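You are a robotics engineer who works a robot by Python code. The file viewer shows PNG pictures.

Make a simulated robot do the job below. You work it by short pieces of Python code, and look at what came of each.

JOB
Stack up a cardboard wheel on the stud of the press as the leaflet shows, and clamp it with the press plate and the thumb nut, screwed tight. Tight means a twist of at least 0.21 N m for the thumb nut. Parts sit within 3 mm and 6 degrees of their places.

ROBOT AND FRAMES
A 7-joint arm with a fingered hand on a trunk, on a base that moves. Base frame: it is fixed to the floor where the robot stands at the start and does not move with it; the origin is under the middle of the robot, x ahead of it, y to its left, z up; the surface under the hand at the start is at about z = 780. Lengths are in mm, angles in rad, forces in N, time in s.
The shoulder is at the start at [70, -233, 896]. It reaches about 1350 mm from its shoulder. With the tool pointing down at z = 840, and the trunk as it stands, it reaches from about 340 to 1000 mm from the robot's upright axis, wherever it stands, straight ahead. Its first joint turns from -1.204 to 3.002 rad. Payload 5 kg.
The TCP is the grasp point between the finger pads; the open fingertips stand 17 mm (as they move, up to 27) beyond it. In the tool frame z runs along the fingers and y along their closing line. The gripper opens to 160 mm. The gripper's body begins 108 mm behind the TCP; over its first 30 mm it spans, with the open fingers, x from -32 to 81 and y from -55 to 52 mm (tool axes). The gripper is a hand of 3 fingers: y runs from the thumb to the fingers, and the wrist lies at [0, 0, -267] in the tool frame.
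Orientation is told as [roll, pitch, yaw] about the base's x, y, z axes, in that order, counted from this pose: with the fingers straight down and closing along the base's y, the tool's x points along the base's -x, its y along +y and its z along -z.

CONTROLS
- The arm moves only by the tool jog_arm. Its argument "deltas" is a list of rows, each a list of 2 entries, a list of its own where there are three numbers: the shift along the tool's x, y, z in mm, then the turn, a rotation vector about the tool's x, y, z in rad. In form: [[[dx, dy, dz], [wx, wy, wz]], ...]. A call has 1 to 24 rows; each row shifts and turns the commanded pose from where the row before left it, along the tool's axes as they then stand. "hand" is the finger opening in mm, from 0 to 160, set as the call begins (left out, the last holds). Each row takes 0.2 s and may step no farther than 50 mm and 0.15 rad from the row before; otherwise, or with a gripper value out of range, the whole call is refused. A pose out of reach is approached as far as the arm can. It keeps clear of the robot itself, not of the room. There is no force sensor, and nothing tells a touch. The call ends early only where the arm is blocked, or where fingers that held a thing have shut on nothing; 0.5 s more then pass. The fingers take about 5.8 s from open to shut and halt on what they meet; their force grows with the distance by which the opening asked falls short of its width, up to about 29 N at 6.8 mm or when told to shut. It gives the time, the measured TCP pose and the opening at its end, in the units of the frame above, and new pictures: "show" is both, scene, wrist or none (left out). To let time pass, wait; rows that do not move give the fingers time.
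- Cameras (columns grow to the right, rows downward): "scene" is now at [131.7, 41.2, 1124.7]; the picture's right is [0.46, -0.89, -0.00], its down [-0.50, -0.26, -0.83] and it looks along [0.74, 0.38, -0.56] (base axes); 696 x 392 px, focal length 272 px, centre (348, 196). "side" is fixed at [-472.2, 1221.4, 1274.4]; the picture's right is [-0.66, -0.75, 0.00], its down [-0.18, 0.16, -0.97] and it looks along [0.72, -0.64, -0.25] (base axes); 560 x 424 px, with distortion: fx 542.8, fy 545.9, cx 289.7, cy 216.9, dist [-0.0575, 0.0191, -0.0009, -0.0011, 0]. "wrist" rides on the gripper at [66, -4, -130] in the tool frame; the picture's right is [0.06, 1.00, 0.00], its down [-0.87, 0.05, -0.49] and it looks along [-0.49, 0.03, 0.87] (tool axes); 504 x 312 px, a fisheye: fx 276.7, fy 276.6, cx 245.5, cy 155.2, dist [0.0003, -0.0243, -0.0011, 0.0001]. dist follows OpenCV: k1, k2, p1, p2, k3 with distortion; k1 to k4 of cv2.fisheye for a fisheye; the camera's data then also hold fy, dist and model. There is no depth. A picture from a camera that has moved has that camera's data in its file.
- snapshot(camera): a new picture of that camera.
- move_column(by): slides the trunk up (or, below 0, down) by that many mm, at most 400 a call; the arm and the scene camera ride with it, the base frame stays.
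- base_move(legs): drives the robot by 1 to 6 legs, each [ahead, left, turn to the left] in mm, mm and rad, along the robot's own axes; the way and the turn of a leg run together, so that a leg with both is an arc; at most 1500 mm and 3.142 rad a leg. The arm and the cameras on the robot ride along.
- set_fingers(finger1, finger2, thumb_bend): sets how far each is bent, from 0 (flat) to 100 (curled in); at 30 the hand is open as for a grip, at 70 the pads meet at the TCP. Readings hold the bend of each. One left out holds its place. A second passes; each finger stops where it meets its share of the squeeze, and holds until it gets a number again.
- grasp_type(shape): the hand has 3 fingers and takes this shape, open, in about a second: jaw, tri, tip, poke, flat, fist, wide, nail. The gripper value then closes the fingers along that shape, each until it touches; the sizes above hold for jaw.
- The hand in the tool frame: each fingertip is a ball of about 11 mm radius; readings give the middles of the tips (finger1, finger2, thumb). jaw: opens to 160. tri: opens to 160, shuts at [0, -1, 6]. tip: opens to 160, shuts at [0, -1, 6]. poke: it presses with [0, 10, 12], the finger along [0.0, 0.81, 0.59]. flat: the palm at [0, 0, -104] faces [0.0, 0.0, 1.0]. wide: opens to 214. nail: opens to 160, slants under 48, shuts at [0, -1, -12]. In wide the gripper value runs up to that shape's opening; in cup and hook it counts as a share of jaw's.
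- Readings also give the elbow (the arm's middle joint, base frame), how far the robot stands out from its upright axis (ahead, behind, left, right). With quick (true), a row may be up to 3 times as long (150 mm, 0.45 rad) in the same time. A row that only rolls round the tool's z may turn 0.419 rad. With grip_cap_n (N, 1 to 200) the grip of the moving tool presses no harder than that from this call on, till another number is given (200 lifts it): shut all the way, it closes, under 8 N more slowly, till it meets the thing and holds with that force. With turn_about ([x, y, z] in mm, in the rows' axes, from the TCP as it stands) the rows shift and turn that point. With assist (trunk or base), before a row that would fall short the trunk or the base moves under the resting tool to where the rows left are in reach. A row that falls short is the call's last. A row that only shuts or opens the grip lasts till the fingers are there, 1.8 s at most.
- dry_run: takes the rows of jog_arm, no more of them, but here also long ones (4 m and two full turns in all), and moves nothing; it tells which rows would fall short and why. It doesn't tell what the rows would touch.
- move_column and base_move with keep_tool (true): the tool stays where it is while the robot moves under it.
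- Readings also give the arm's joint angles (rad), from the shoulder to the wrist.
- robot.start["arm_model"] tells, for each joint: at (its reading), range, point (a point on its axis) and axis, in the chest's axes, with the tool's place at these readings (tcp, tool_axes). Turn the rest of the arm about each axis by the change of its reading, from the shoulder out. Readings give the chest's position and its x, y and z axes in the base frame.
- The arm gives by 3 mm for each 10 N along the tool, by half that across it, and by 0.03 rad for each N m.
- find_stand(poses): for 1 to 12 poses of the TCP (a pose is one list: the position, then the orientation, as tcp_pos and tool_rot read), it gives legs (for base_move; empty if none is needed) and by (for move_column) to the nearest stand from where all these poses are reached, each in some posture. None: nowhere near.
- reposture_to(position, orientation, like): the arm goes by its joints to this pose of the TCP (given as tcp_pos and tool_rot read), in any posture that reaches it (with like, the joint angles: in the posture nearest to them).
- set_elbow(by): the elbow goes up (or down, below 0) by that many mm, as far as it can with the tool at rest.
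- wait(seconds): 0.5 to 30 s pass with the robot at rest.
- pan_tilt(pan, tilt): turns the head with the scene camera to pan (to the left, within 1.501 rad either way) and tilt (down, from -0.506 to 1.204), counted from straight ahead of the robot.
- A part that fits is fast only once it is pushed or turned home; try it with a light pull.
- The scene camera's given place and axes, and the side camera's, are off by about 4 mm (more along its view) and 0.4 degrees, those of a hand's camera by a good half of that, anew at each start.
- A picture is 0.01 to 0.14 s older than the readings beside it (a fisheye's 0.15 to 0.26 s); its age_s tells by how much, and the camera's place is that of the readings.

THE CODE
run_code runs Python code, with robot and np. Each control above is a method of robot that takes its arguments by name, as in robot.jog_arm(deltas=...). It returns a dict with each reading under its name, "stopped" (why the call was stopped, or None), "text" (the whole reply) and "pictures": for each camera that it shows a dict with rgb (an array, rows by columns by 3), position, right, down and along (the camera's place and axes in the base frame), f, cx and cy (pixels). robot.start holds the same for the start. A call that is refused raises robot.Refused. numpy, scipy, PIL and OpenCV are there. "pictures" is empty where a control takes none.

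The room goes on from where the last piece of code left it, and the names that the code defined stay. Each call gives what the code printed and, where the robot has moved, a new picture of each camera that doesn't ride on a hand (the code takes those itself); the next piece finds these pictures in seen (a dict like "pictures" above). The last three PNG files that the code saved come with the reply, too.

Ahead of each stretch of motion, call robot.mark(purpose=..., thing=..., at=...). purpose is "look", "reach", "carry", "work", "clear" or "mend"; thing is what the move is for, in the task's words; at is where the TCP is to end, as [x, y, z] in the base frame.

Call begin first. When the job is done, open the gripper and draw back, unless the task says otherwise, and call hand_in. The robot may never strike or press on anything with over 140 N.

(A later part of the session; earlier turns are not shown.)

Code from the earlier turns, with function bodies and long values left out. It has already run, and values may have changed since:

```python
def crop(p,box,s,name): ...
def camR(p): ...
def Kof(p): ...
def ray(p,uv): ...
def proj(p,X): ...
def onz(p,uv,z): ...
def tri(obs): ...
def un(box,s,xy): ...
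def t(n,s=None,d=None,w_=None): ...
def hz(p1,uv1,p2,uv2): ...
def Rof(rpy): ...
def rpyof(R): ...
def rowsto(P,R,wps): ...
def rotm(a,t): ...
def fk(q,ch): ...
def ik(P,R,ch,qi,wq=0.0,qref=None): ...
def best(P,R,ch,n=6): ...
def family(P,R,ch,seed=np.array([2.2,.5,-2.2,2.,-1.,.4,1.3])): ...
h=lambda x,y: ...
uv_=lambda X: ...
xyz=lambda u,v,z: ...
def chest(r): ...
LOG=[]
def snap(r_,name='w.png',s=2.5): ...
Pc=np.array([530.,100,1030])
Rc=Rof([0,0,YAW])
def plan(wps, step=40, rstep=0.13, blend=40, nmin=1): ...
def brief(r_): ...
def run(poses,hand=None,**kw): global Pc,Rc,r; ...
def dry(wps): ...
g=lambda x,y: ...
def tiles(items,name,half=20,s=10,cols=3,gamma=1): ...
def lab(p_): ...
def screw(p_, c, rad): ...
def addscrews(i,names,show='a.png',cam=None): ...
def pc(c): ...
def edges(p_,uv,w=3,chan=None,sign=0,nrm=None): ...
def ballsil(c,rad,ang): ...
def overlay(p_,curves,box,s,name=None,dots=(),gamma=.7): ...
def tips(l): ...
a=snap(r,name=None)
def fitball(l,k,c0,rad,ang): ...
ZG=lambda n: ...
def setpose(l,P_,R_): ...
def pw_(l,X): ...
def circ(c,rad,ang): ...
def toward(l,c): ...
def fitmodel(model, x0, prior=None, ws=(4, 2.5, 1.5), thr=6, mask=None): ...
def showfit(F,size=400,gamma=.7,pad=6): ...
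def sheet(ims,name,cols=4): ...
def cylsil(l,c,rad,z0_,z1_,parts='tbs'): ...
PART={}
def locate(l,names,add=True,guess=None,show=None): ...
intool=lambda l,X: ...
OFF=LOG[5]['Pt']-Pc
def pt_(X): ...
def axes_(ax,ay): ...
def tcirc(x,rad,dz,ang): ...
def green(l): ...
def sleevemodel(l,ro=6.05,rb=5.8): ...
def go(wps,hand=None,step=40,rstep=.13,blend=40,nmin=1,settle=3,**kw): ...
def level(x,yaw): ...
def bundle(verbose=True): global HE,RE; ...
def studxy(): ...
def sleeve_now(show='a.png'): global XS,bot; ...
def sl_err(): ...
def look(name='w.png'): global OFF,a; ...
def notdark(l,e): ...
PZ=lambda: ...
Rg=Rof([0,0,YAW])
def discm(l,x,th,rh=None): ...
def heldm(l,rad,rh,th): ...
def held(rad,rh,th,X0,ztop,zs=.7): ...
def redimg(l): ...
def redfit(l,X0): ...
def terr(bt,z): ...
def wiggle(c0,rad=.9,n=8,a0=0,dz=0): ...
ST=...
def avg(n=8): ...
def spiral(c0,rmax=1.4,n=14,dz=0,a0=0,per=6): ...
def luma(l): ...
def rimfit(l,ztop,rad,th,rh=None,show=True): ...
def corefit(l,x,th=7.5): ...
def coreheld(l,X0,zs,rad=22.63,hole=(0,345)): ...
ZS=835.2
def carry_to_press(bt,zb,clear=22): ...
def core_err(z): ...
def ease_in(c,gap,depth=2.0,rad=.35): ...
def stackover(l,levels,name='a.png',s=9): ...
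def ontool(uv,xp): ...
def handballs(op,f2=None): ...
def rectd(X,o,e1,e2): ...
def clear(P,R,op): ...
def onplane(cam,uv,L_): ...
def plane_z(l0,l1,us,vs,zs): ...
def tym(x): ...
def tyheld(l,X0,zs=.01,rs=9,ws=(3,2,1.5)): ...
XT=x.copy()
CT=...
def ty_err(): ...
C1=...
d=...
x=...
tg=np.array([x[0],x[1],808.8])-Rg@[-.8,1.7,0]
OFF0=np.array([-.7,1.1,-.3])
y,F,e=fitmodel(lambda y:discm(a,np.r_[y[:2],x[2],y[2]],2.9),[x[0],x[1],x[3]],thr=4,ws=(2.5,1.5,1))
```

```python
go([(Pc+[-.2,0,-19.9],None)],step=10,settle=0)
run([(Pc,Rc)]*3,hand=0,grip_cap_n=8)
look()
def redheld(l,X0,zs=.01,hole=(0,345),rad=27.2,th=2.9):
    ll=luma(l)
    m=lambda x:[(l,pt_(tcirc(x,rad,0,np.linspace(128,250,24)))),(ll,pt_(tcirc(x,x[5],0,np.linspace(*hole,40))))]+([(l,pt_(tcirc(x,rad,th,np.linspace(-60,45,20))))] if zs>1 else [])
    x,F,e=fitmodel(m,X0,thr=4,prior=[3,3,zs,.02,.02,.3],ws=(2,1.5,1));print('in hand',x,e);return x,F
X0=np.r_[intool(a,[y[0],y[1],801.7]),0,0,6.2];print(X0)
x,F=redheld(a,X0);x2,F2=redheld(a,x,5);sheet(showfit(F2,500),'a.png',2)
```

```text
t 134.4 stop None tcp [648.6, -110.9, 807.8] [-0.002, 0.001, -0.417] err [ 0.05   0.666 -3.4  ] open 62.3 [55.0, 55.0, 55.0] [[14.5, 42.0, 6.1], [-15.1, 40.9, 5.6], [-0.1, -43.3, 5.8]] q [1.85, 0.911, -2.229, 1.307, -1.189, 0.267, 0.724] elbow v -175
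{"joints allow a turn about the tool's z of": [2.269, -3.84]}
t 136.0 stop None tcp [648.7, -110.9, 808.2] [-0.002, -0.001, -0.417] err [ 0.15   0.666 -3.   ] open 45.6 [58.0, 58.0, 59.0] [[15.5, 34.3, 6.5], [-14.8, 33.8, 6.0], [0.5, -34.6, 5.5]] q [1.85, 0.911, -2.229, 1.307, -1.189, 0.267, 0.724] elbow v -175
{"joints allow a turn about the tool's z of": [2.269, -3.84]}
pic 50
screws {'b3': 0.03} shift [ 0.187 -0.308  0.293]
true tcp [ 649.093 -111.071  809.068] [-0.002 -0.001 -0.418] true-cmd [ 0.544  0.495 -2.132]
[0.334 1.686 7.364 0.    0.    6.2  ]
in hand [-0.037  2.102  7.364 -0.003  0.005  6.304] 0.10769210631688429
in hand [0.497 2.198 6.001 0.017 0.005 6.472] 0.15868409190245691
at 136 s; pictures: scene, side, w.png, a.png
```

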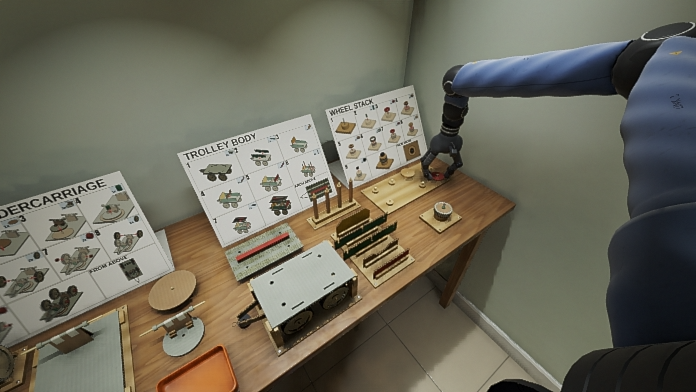

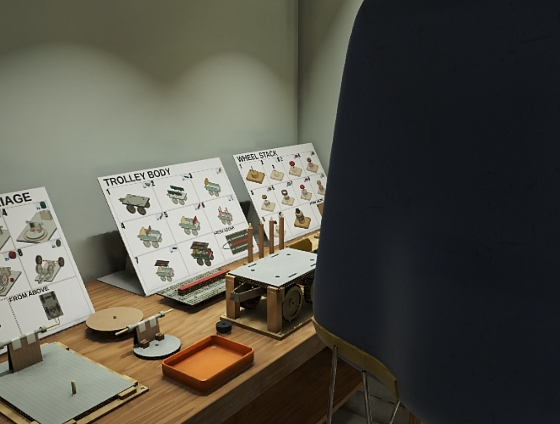

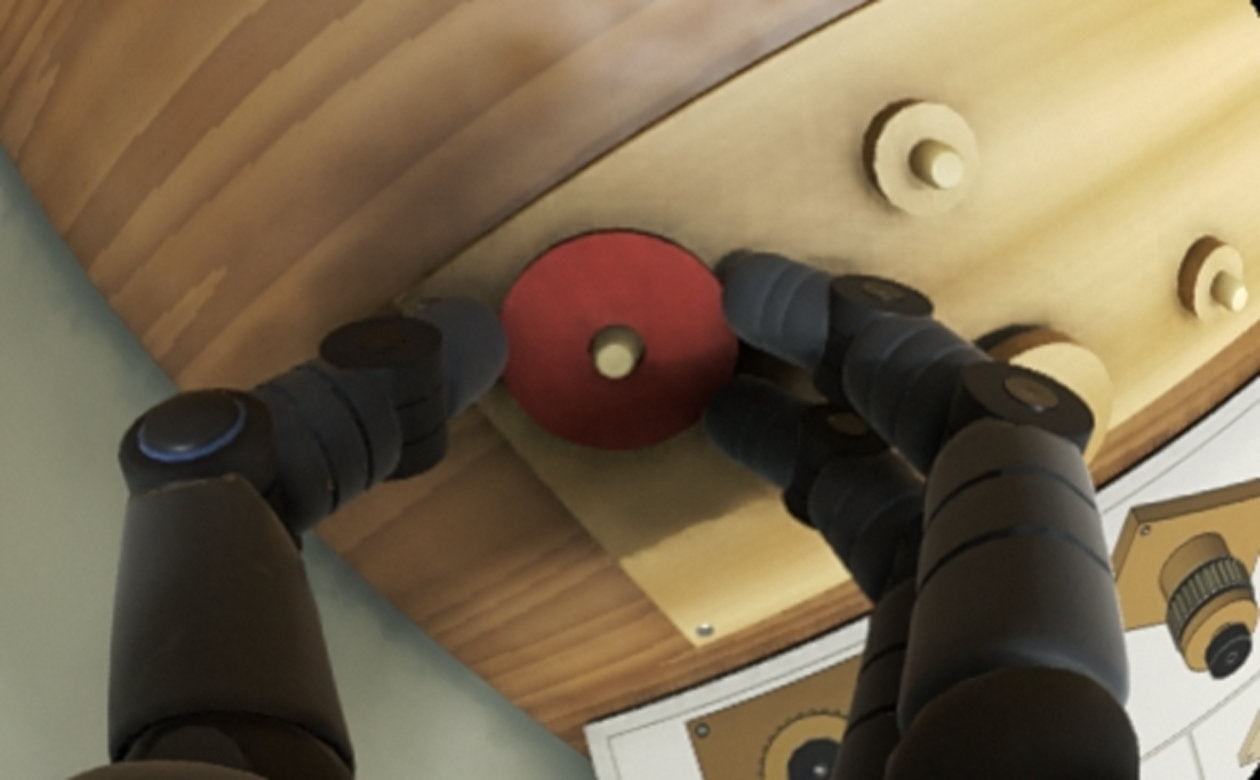

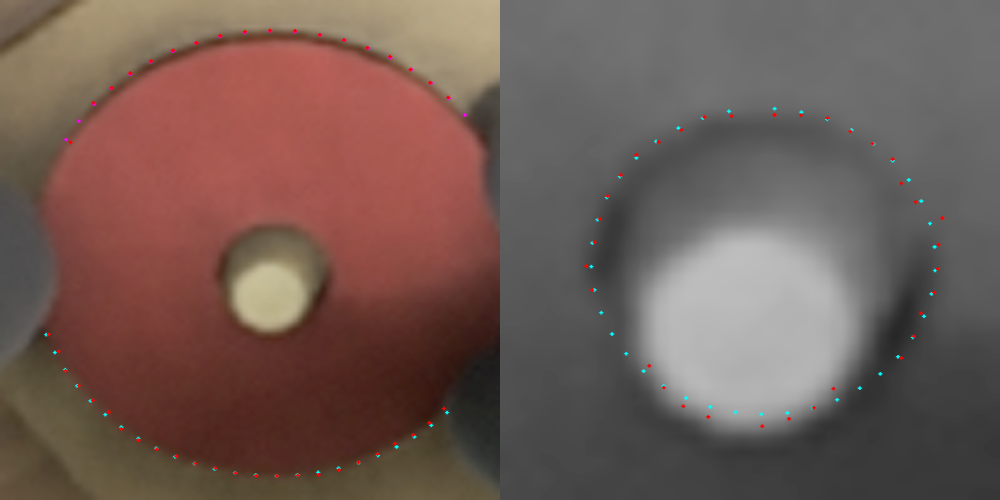

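```python
XR=np.array([0.03,1.9,7.2,0,0,6.25]);OFFP=np.array([-1.1,.8,-1.])
tg,po=carry_to_press(XR[:3]+[0,0,2.9],ZS+3)
robot.mark(purpose='carry',thing='the second red disc',at=tg.tolist())
run(po);look()
def red_err(z):
    x,F=redheld(a,XR,hole=(-125,125));d=terr(x[:3]+[0,0,2.9],z);print('  in tool axes',d@a['Rt'])
    overlay(a,[f_[1] for f_ in F]+[pw_(a,circ([*studxy(),ST[3]],2.8,np.arange(0,360,20.)))],(185,75,310,195),7,'a.png',gamma=.55);return d
d=red_err(ZS)
l=LOG[48];S_,F,e=fitmodel(lambda x:[(l,pw_(l,circ([x[0],x[1],835.0],x[2],toward(l,[*studxy(),0])+np.linspace(-135,135,30))))],[*studxy(),5.7],ws=(2,1.5,1));print('sleeve top',S_,studxy())
```

```text
t 140.5 stop None tcp [467.2, 5.0, 848.3] [-0.002, -0.001, -0.417] err [-1.967  1.043 -1.   ] open 45.6 [58.0, 59.0, 59.0] [[15.5, 34.3, 6.5], [-14.8, 33.8, 6.0], [0.5, -34.6, 5.5]] q [2.023, 1.168, -2.211, 1.943, -1.306, 0.073, 1.063] elbow v -212
{"joints allow a turn about the tool's z of": [1.92, -4.014]}
pic 51
screws {'p1': 0.07, 'p3': 0.45, 'p4': 0.15, 'b1': 0.13, 'r2': 0.07, 'k1': 0.02} shift [0.318 0.164 0.716]
true tcp [467.309   5.016 849.505] [-0.002 -0.002 -0.417] true-cmd [-1.858  1.059  0.205]
in hand [-0.035  1.82   7.2    0.019  0.001  6.205] 0.09934575084949453
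to target [ 0.729 -0.136 -4.201]
  in tool axes [-0.714  0.18   4.202]
sleeve top [467.645   6.695   6.186] [468.814   6.504]
at 141 s; pictures: scene, side, w.png, a.png
```

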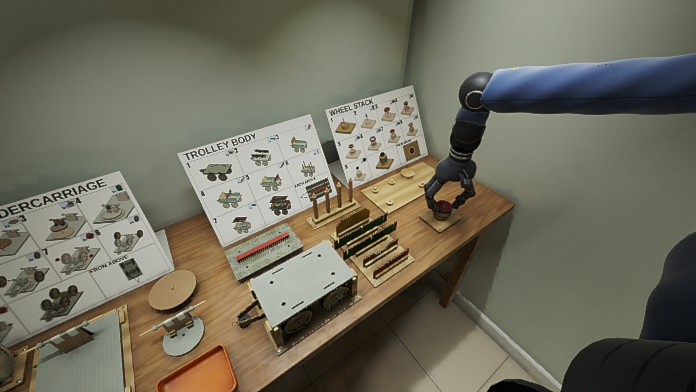

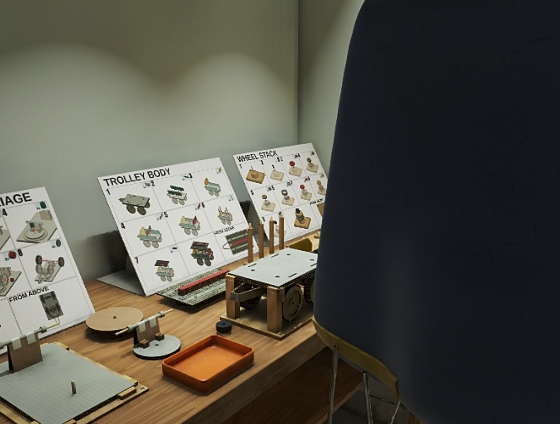

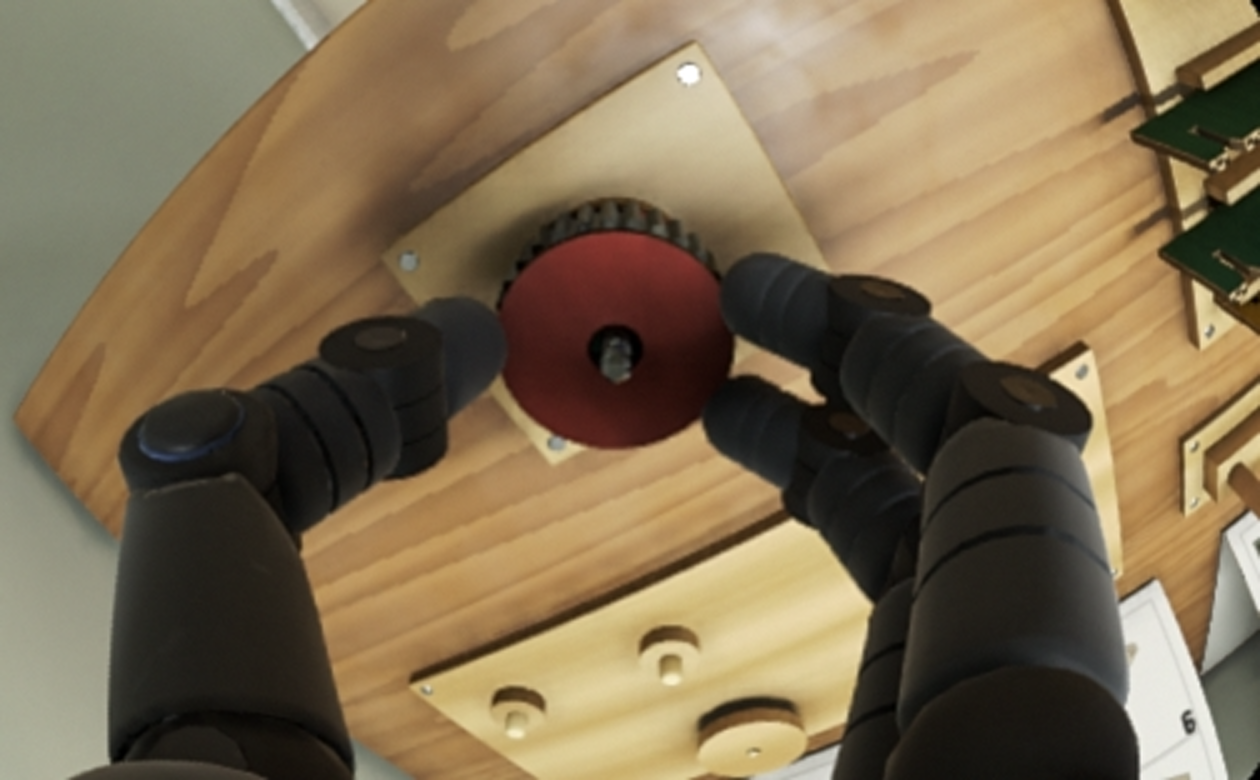

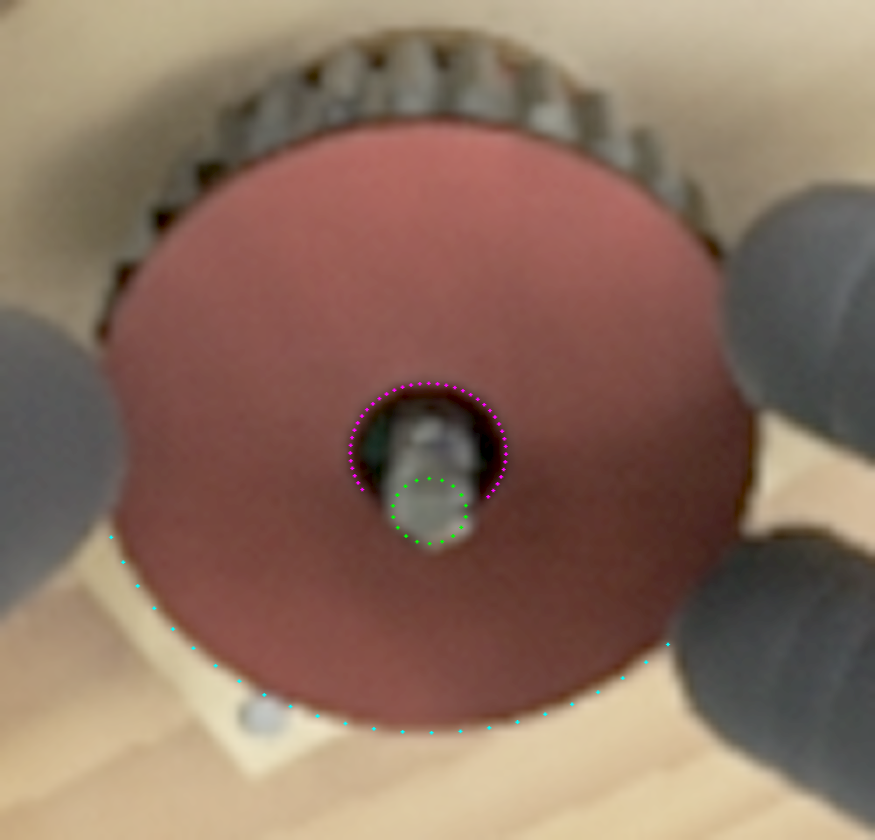

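```python
robot.mark(purpose='carry',thing='the second red disc',at=[468,4.7,842.5])
run(ease_in(np.array([.4,-.3,0]),-d[2],depth=2.3,rad=.3))
look(None);d=red_err(ZS)
```

```text
t 142.6 stop None tcp [468.9, 4.1, 843.0] [0.0, -0.002, -0.418] err [-0.667  0.443  0.201] open 45.6 [59.0, 59.0, 59.0] [[15.5, 34.3, 6.5], [-14.6, 33.1, 6.2], [0.5, -34.6, 5.5]] q [2.011, 1.166, -2.21, 1.937, -1.297, 0.068, 1.058] elbow v -208
{"joints allow a turn about the tool's z of": [1.92, -4.014]}
pic 52
screws {'p1': 0.1, 'p3': 0.2, 'p4': 0.13, 'b1': 0.28, 'r2': 0.23, 'k1': 0.09} shift [-0.193 -0.034 -0.034]
true tcp [468.265   4.444 843.433] [-0.001 -0.002 -0.417] true-cmd [-1.302  0.787  0.634]
in hand [ 0.615  1.549  7.2   -0.023  0.01   5.657] 0.18414045605912094
to target [0.472 0.414 1.87 ]
  in tool axes [-0.268  0.567 -1.87 ]
at 143 s; pictures: scene, side, a.png
```

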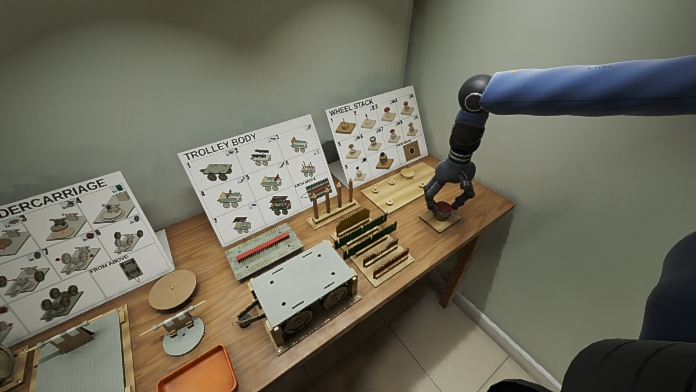

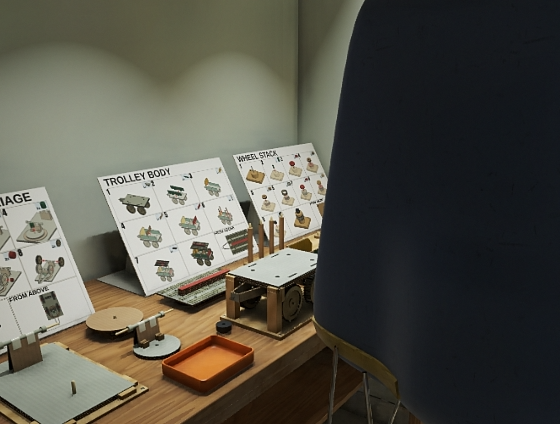

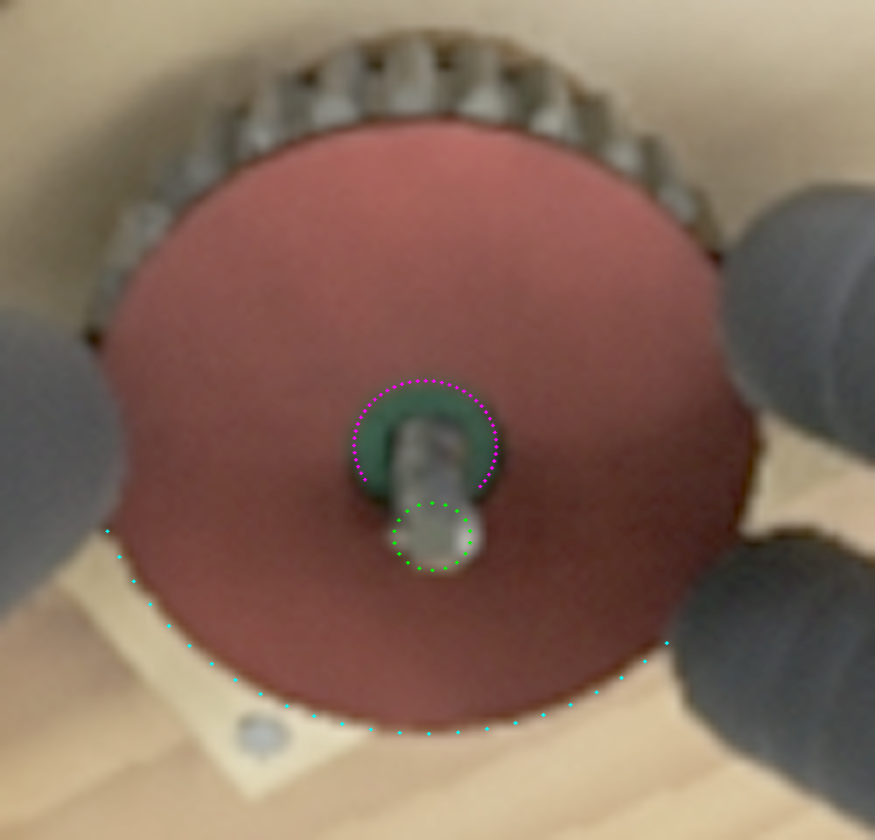

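```python
run([(Pc+[.1,.2,-.9],Rc)])
robot.mark(purpose='clear',thing='the second red disc',at=[469,4,890])
run([(Pc,Rc)],hand=60)
look()
x,F=rimfit(a,833.7,27.2,2.9);overlay(a,[f_[1] for f_ in F]+[pw_(a,circ([*studxy(),835],5.8,np.arange(0,360,20.)))],(185,75,310,195),7,'a.png',gamma=.55)
ls=(3,9,18,30,33,34,28,45)
x,F,e=fitmodel(lambda x:[(LOG[i],pw_(LOG[i],circ(x[:3],x[3],np.arange(0,360,8.)))) for i in ls]+[(LOG[i],pw_(LOG[i],circ(x[:3]-[0,0,x[4]],x[3],toward(LOG[i],x[:3])+np.linspace(-60,60,16)))) for i in (18,30,33,45)],np.r_[PART['plate'][:4],7.5],thr=4,ws=(1.5,1));print('plate',x,e);PART['plate']=x;sheet(showfit(F,280),'b.png',4)
```

```text
t 143.1 stop None tcp [469.1, 4.4, 842.7] [0.0, -0.002, -0.418] err [-0.567  0.543  0.801] open 45.5 [59.0, 59.0, 59.0] [[15.5, 33.1, 6.5], [-14.6, 33.1, 6.2], [0.5, -34.6, 5.5]] q [2.009, 1.166, -2.21, 1.937, -1.297, 0.068, 1.059] elbow v -208
{"joints allow a turn about the tool's z of": [1.92, -4.014]}
t 144.2 stop None tcp [468.4, 4.1, 840.3] [-0.002, -0.002, -0.418] err [-1.267  0.243 -1.599] open 60.7 [55.0, 55.0, 55.0] [[15.1, 40.5, 5.8], [-14.8, 40.5, 6.2], [-0.2, -42.3, 6.2]] q [2.007, 1.164, -2.211, 1.937, -1.293, 0.065, 1.059] elbow v -207
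{"joints allow a turn about the tool's z of": [1.92, -4.014]}
pic 53
screws {'p1': 0.02, 'p3': 0.13, 'p4': 0.16, 'b1': 0.18, 'r2': 0.22, 'k1': 0.05} shift [ 0.328  0.025 -0.252]
true tcp [468.478   4.388 840.325] [-0.003 -0.001 -0.418] true-cmd [-1.188  0.531 -1.574]
rim off (tool xy) [-1.468 -0.148] r 27.57 hole off [0. 0.] r 1.0
plate [709.186 -11.02  806.502  27.224   7.958] 0.17704166224681508
at 144 s; pictures: scene, side, w.png, a.png, b.png
```

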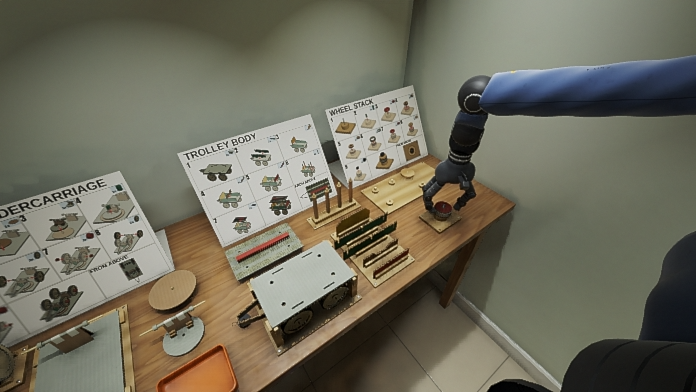

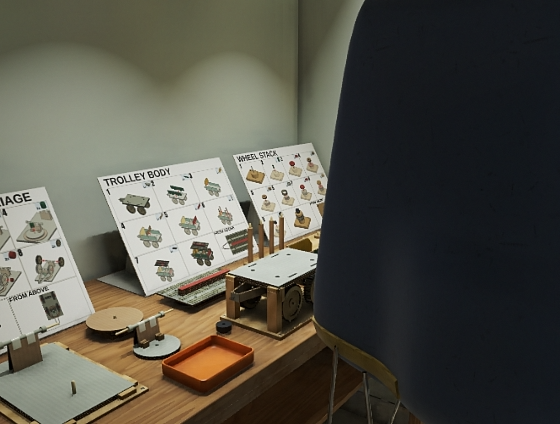

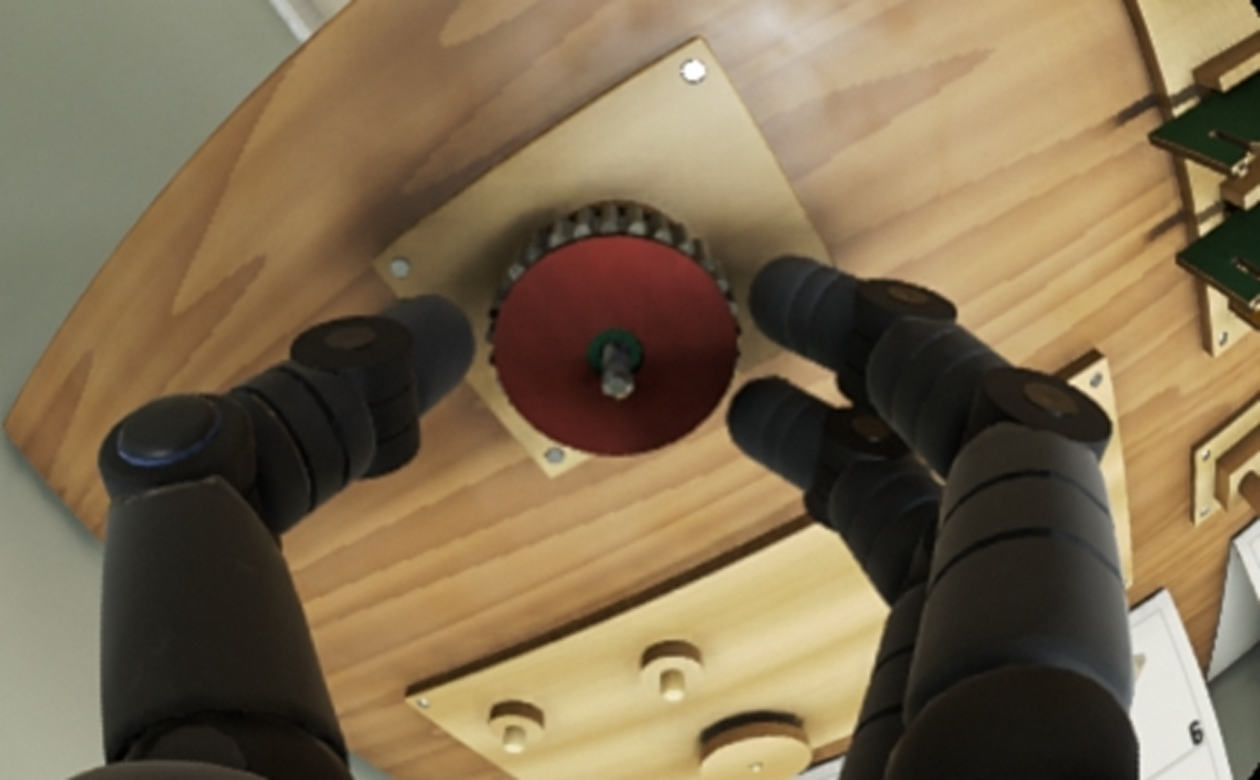

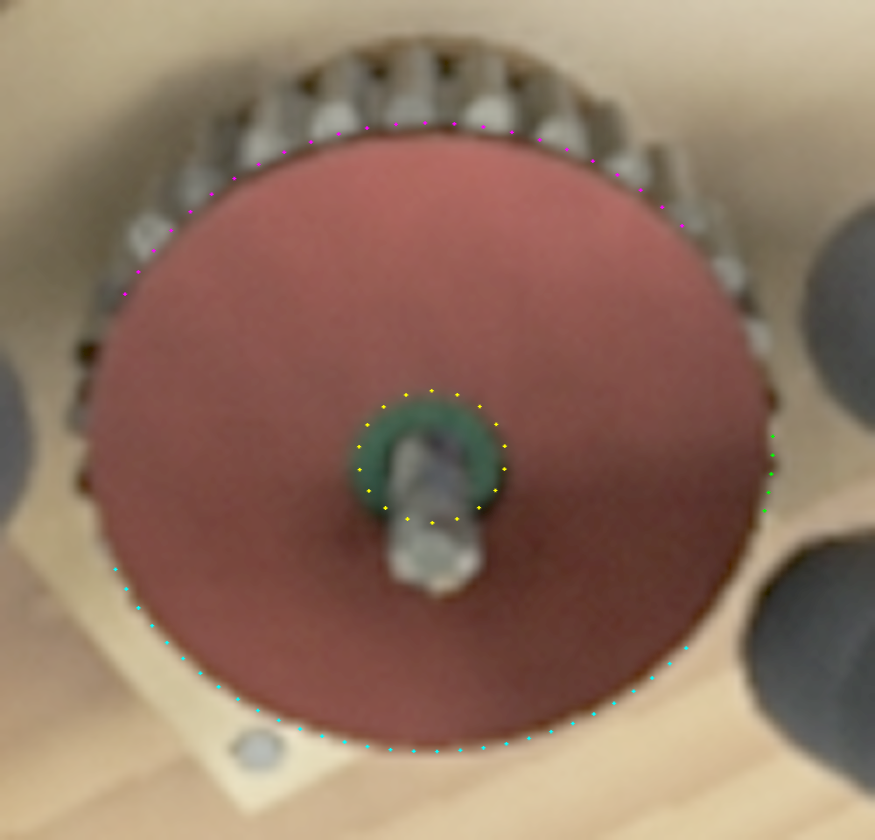

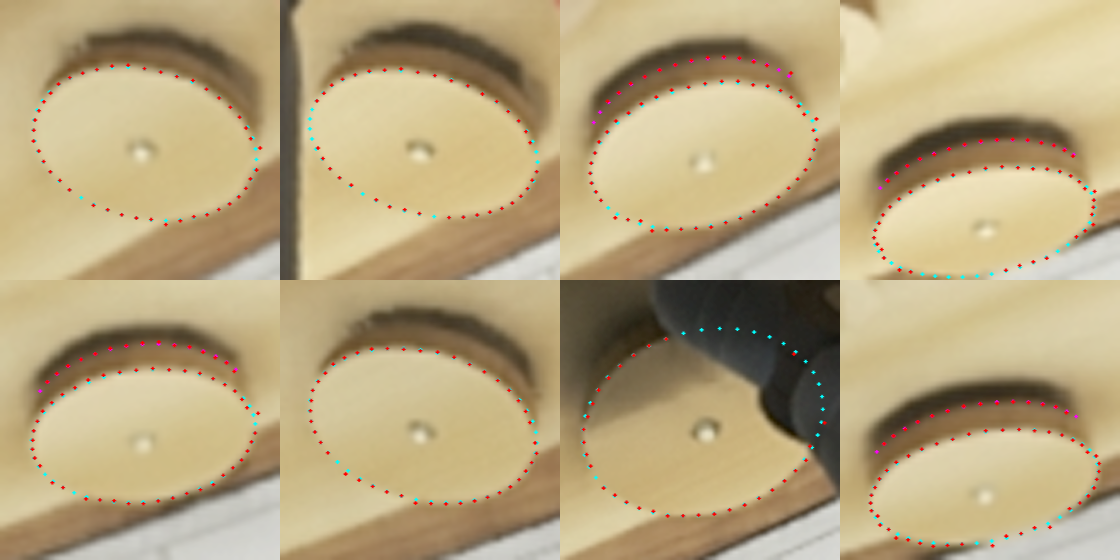

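```python
tg=np.array([x[0],x[1],811.0])-Rg@[-.3,1.7,0];OFF0=np.array([-.5,1.1,-.8])
robot.mark(purpose='reach',thing='the press plate',at=tg.tolist())
go([(Pc+[0,0,50],None),(tg-OFF0+[-25,0,72],None),(tg-OFF0+[0,0,23],None)],step=35,blend=22,settle=3)
look()
def platefit(l,x):
    t_=toward(l,x[:3])
    y,F,e=fitmodel(lambda y:[(l,pw_(l,circ([y[0],y[1],x[2]],y[2],t_+np.linspace(70,290,34)))),(l,pw_(l,circ([y[0],y[1],x[2]],y[2],t_+np.linspace(-50,50,16)))),(l,pw_(l,circ([y[0],y[1],x[2]],y[3],np.arange(0,360,15.))))],[x[0],x[1],x[3],3.3],thr=3,ws=(1.5,1.2,1));print(y,e,'in tool',intool(l,[y[0],y[1],x[2]]));return y,F
y,F=platefit(a,x);sheet(showfit(F,600),'a.png',1)
```

```text
t 147.3 stop None tcp [708.6, -13.0, 834.0] [-0.002, -0.002, -0.418] err [-0.119  0.55  -0.8  ] open 60.7 [55.0, 55.0, 55.0] [[15.1, 40.5, 5.8], [-14.8, 40.5, 6.2], [-0.2, -42.3, 6.2]] q [1.845, 0.771, -2.19, 1.292, -1.21, 0.295, 0.846] elbow v -137
{"joints allow a turn about the tool's z of": [2.269, -4.014]}
pic 54
screws {'b2': 0.03, 'b3': 0.03, 'b4': 0.08} shift [-0.325 -0.019  0.404]
true tcp [707.613 -12.387 835.321] [-0.002 -0.    -0.418] true-cmd [-1.106  1.163  0.521]
[709.271 -10.975  27.06    3.346] 0.11267589708290068 in tool [-0.93   2.031 28.815]
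at 147 s; pictures: scene, side, w.png, a.png
```

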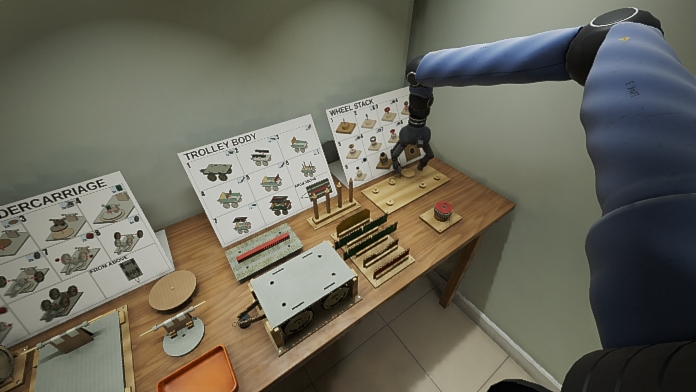

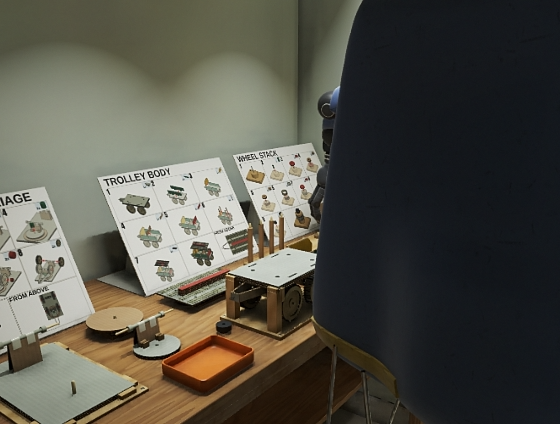

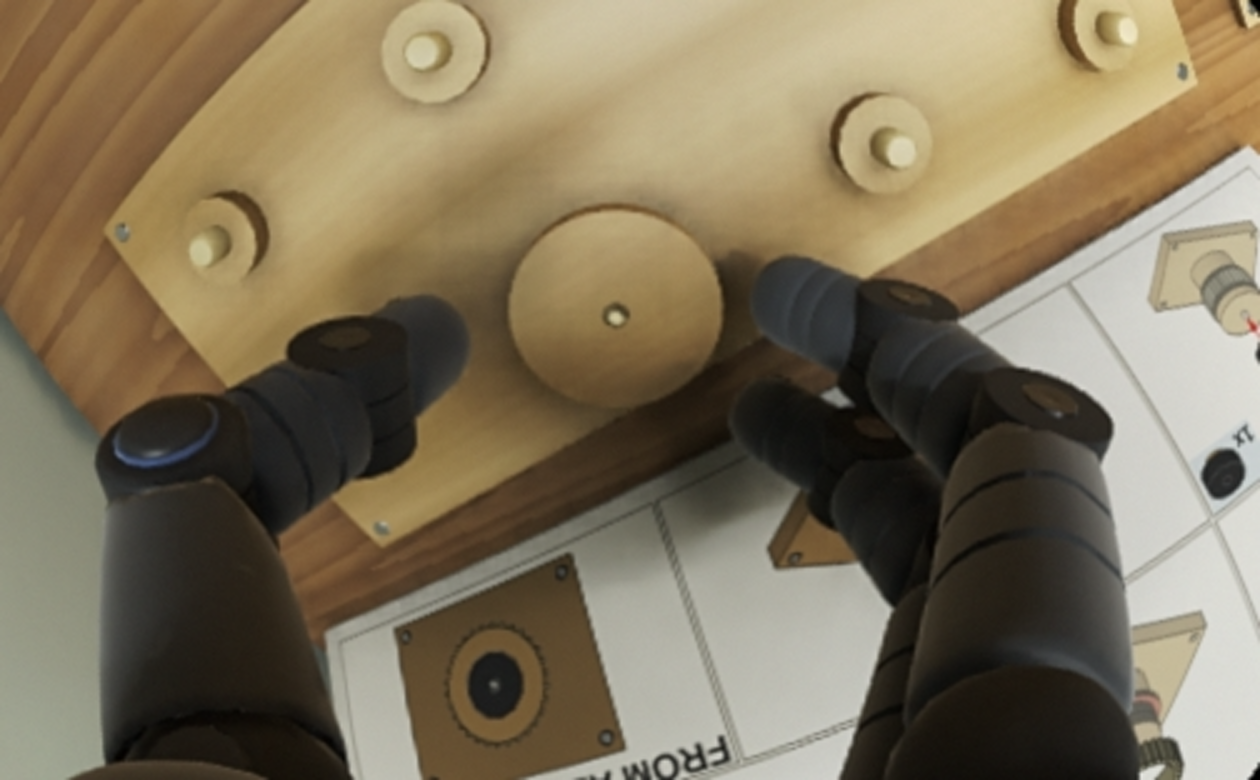

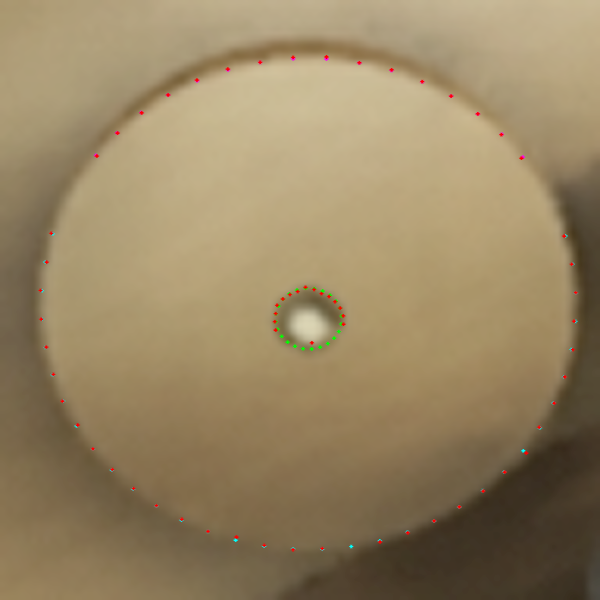

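```python
go([(Pc+Rc@[-.4,.3,24.0],None)],step=10,settle=0)
run([(Pc,Rc)]*3,hand=0,grip_cap_n=9)
look()
def plateheld(l,X0,zs=.01,rad=27.06,hole=(-110,110)):
    m=lambda x:[(l,pt_(tcirc(x,rad,0,np.linspace(135,250,24)))),(l,pt_(tcirc(x,rad,0,np.linspace(-60,45,24)))),(l,pt_(tcirc(x,x[5],0,np.linspace(*hole,24))))]
    x,F,e=fitmodel(m,X0,thr=3,prior=[3,3,zs,.02,.02,.3],ws=(2,1.2,1));print('in hand',x,e);return x,F
X0=np.r_[intool(a,[y[0],y[1],806.5]),0,0,3.35];print(X0)
x,F=plateheld(a,X0);x2,F2=plateheld(a,x,5);sheet(showfit(F,500)+showfit(F2,500),'a.png',2)
```

```text
t 148.9 stop None tcp [707.8, -13.4, 810.7] [-0.002, -0.002, -0.418] err [-1.407  0.039 -0.1  ] open 60.7 [55.0, 55.0, 55.0] [[15.1, 40.5, 5.8], [-14.8, 40.5, 6.2], [-0.2, -42.3, 6.2]] q [1.812, 0.771, -2.185, 1.281, -1.185, 0.281, 0.846] elbow v -136
{"joints allow a turn about the tool's z of": [2.269, -4.014]}
t 150.5 stop None tcp [707.9, -13.3, 810.7] [-0.002, -0.002, -0.418] err [-1.307  0.139 -0.1  ] open 44.8 [59.0, 59.0, 59.0] [[14.6, 33.4, 6.2], [-14.8, 32.9, 7.1], [0.3, -34.0, 5.1]] q [1.812, 0.771, -2.185, 1.283, -1.185, 0.281, 0.846] elbow v -136
{"joints allow a turn about the tool's z of": [2.269, -4.014]}
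pic 55
screws {'b2': 0.01, 'b3': 0.15, 'b4': 0.15} shift [0.567 0.047 0.296]
true tcp [707.883 -12.956 810.874] [-0.002 -0.    -0.418] true-cmd [-1.324  0.483  0.074]
[-0.463  2.382  4.37   0.     0.     3.35 ]
in hand [-0.359  1.682  4.369 -0.002  0.     3.278] 0.11006795377726993
in hand [-0.184  1.689  3.937  0.006  0.001  3.297] 0.1270735619297601
at 151 s; pictures: scene, side, w.png, a.png
```

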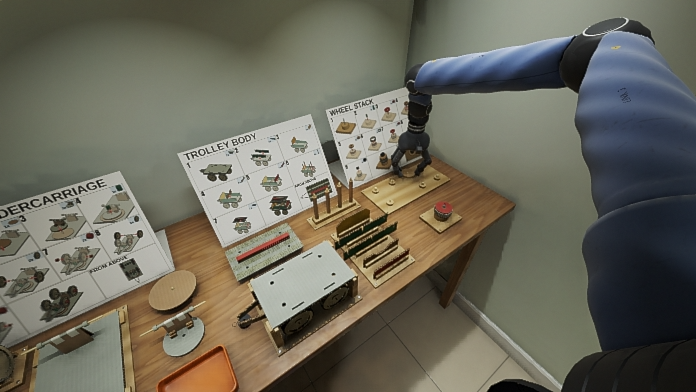

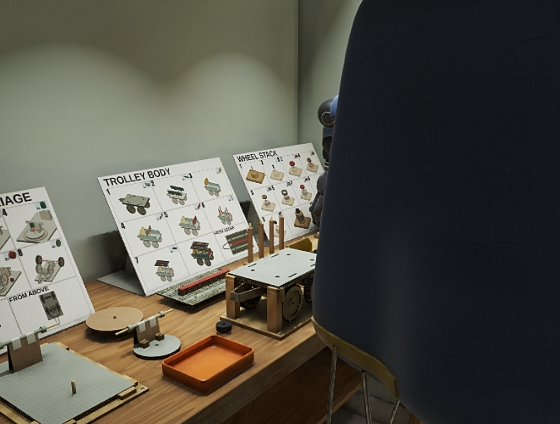

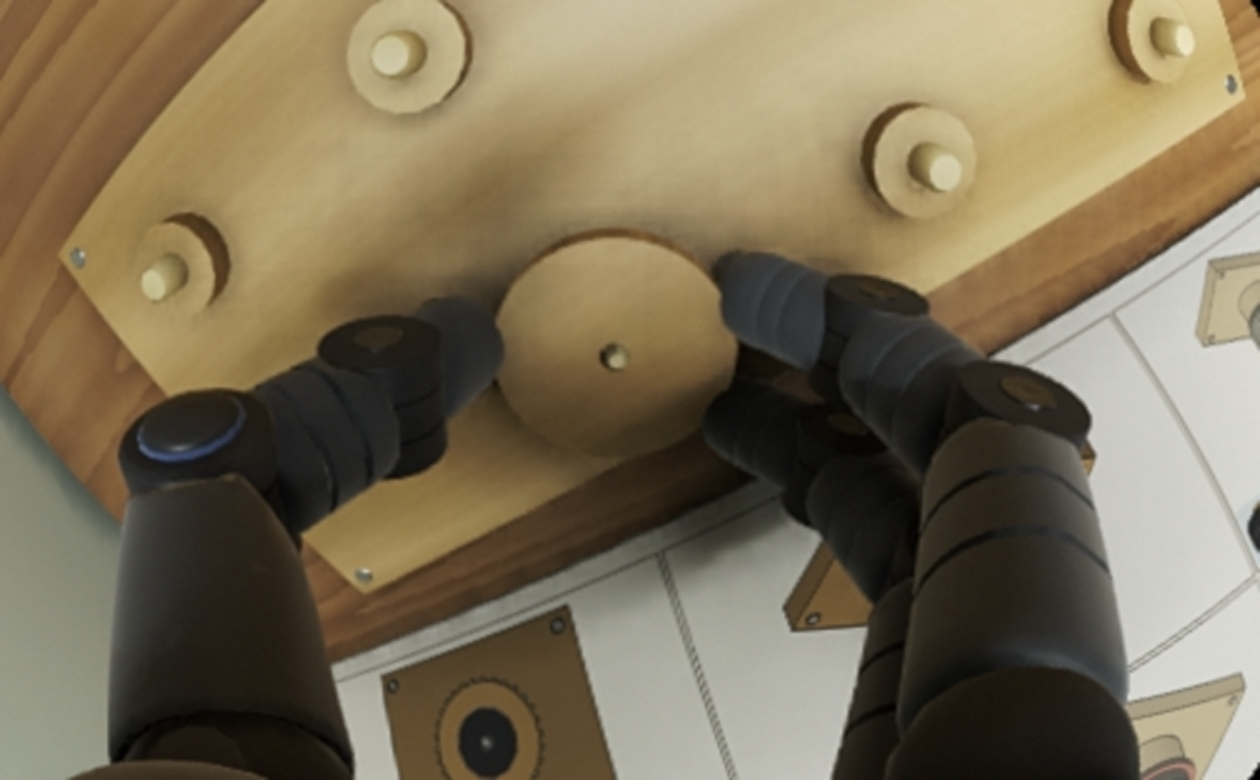

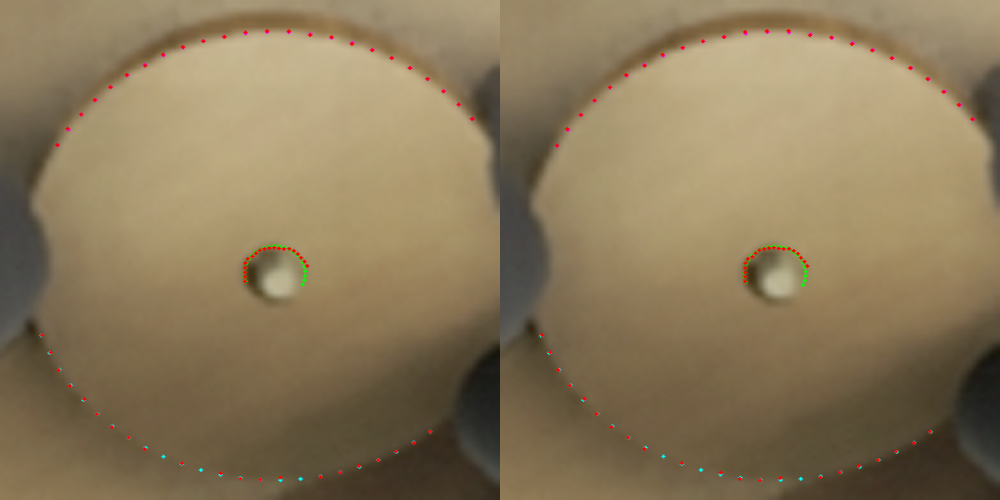

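```python
XP=(x+x2)/2;OFFP=np.array([-1.3,.85,-.2])
tg,po=carry_to_press(XP[:3]+[0,0,8],ST[3]+3)
robot.mark(purpose='carry',thing='the press plate',at=tg.tolist())
run(po[:-9]+[(tg+[0,0,z_],Rg) for z_ in (2,.5,0,0,0)]);look()
def plate_err(z):
    x,F=plateheld(a,XP);d=terr(x[:3]+[0,0,8],z);print('  in tool axes',d@a['Rt'])
    overlay(a,[f_[1] for f_ in F]+[pw_(a,circ([*studxy(),ST[3]],2.8,np.arange(0,360,20.)))],(185,75,310,195),7,'a.png',gamma=.6);return d
d=plate_err(ST[3])
```

```text
t 154.2 stop None tcp [468.7, 4.4, 865.9] [0.001, 0.002, -0.419] err [-0.479  0.174 -0.139] open 44.8 [59.0, 59.0, 59.0] [[14.6, 33.4, 6.2], [-14.8, 32.9, 7.1], [0.3, -34.0, 5.1]] q [2.049, 1.169, -2.208, 1.946, -1.328, 0.094, 1.063] elbow v -206
{"joints allow a turn about the tool's z of": [1.92, -4.014]}
pic 56
screws {'p1': 0.08, 'p4': 0.05, 'r2': 0.08, 'k1': 0.05} shift [-1.117 -0.578 -0.835]
true tcp [467.212   4.6   865.255] [-0.001  0.002 -0.418] true-cmd [-1.968  0.375 -0.784]
in hand [-0.101  1.524  4.154  0.023 -0.004  3.135] 0.10669113908483854
to target [ 0.919  0.553 -2.413]
  in tool axes [-0.621  0.88   2.411]
at 154 s; pictures: scene, side, w.png, a.png
```

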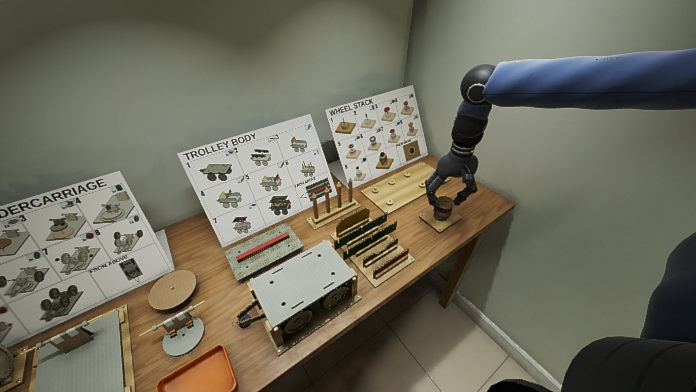

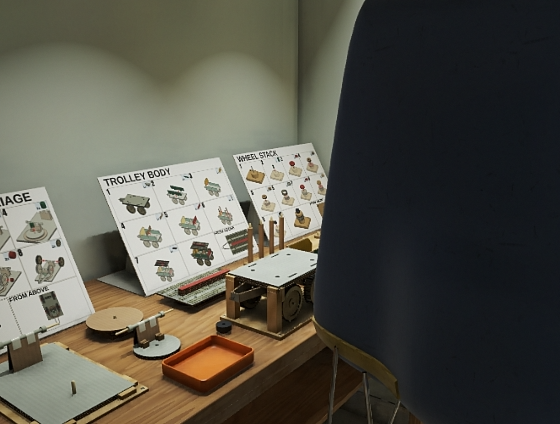

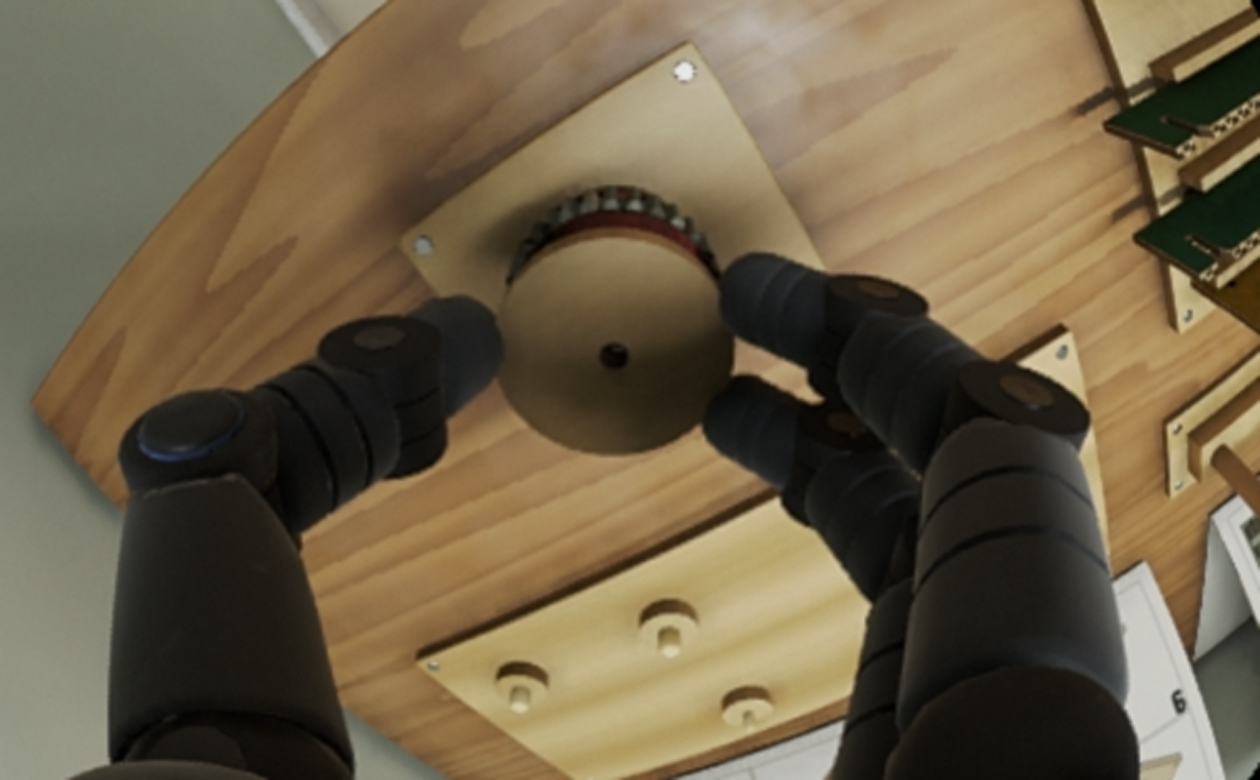

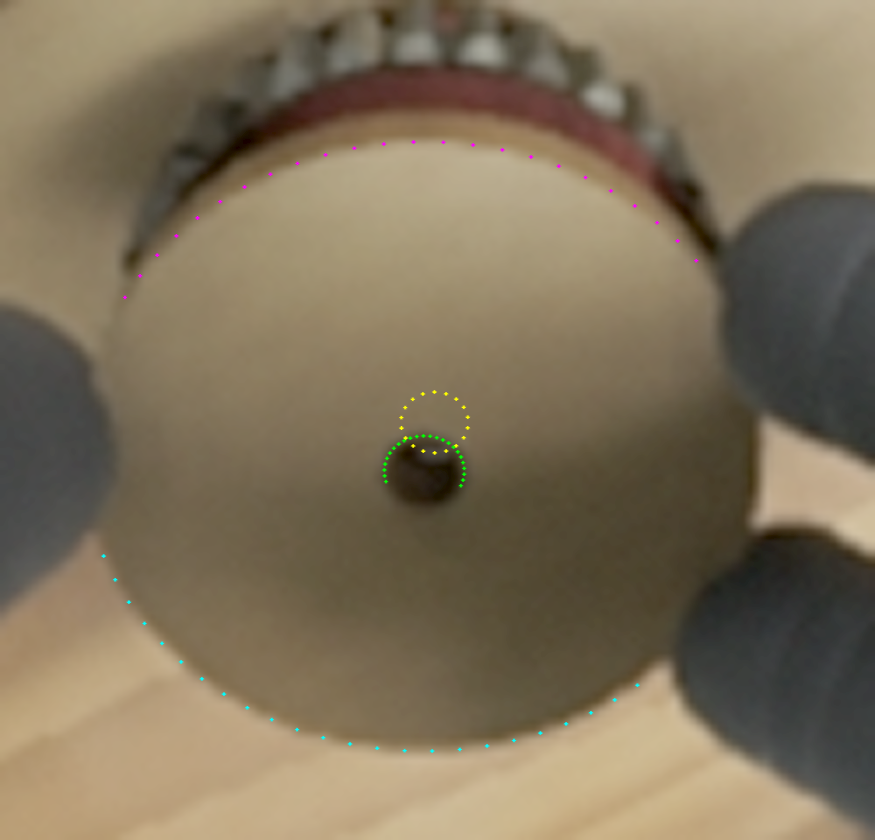

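```python
robot.mark(purpose='carry',thing='the press plate',at=[468,5,847.5])
run(ease_in(np.array([.55,.4,0]),-d[2],depth=2.5,rad=.25))
look(None);d=plate_err(ST[3])
```

```text
t 156.3 stop None tcp [467.4, 5.6, 860.2] [0.001, 0.002, -0.419] err [-2.329  0.974 -0.926] open 44.7 [59.0, 59.0, 59.0] [[14.6, 33.4, 6.2], [-14.8, 32.9, 7.1], [-0.1, -35.0, 4.5]] q [2.04, 1.164, -2.208, 1.944, -1.321, 0.089, 1.065] elbow v -208
{"joints allow a turn about the tool's z of": [1.92, -4.014]}
pic 57
screws {'p1': 0.18, 'p4': 0.23, 'b1': 0.04, 'r2': 0.04, 'k1': 0.07} shift [ 0.84   0.088 -0.179]
true tcp [468.313   6.057 860.127] [-0.001  0.003 -0.418] true-cmd [-1.416  1.432 -0.999]
in hand [-0.102  1.37   4.153  0.023 -0.008  3.049] 0.10597999067142294
to target [-0.115 -0.769  2.714]
  in tool axes [-0.2   -0.752 -2.714]
at 156 s; pictures: scene, side, a.png
```

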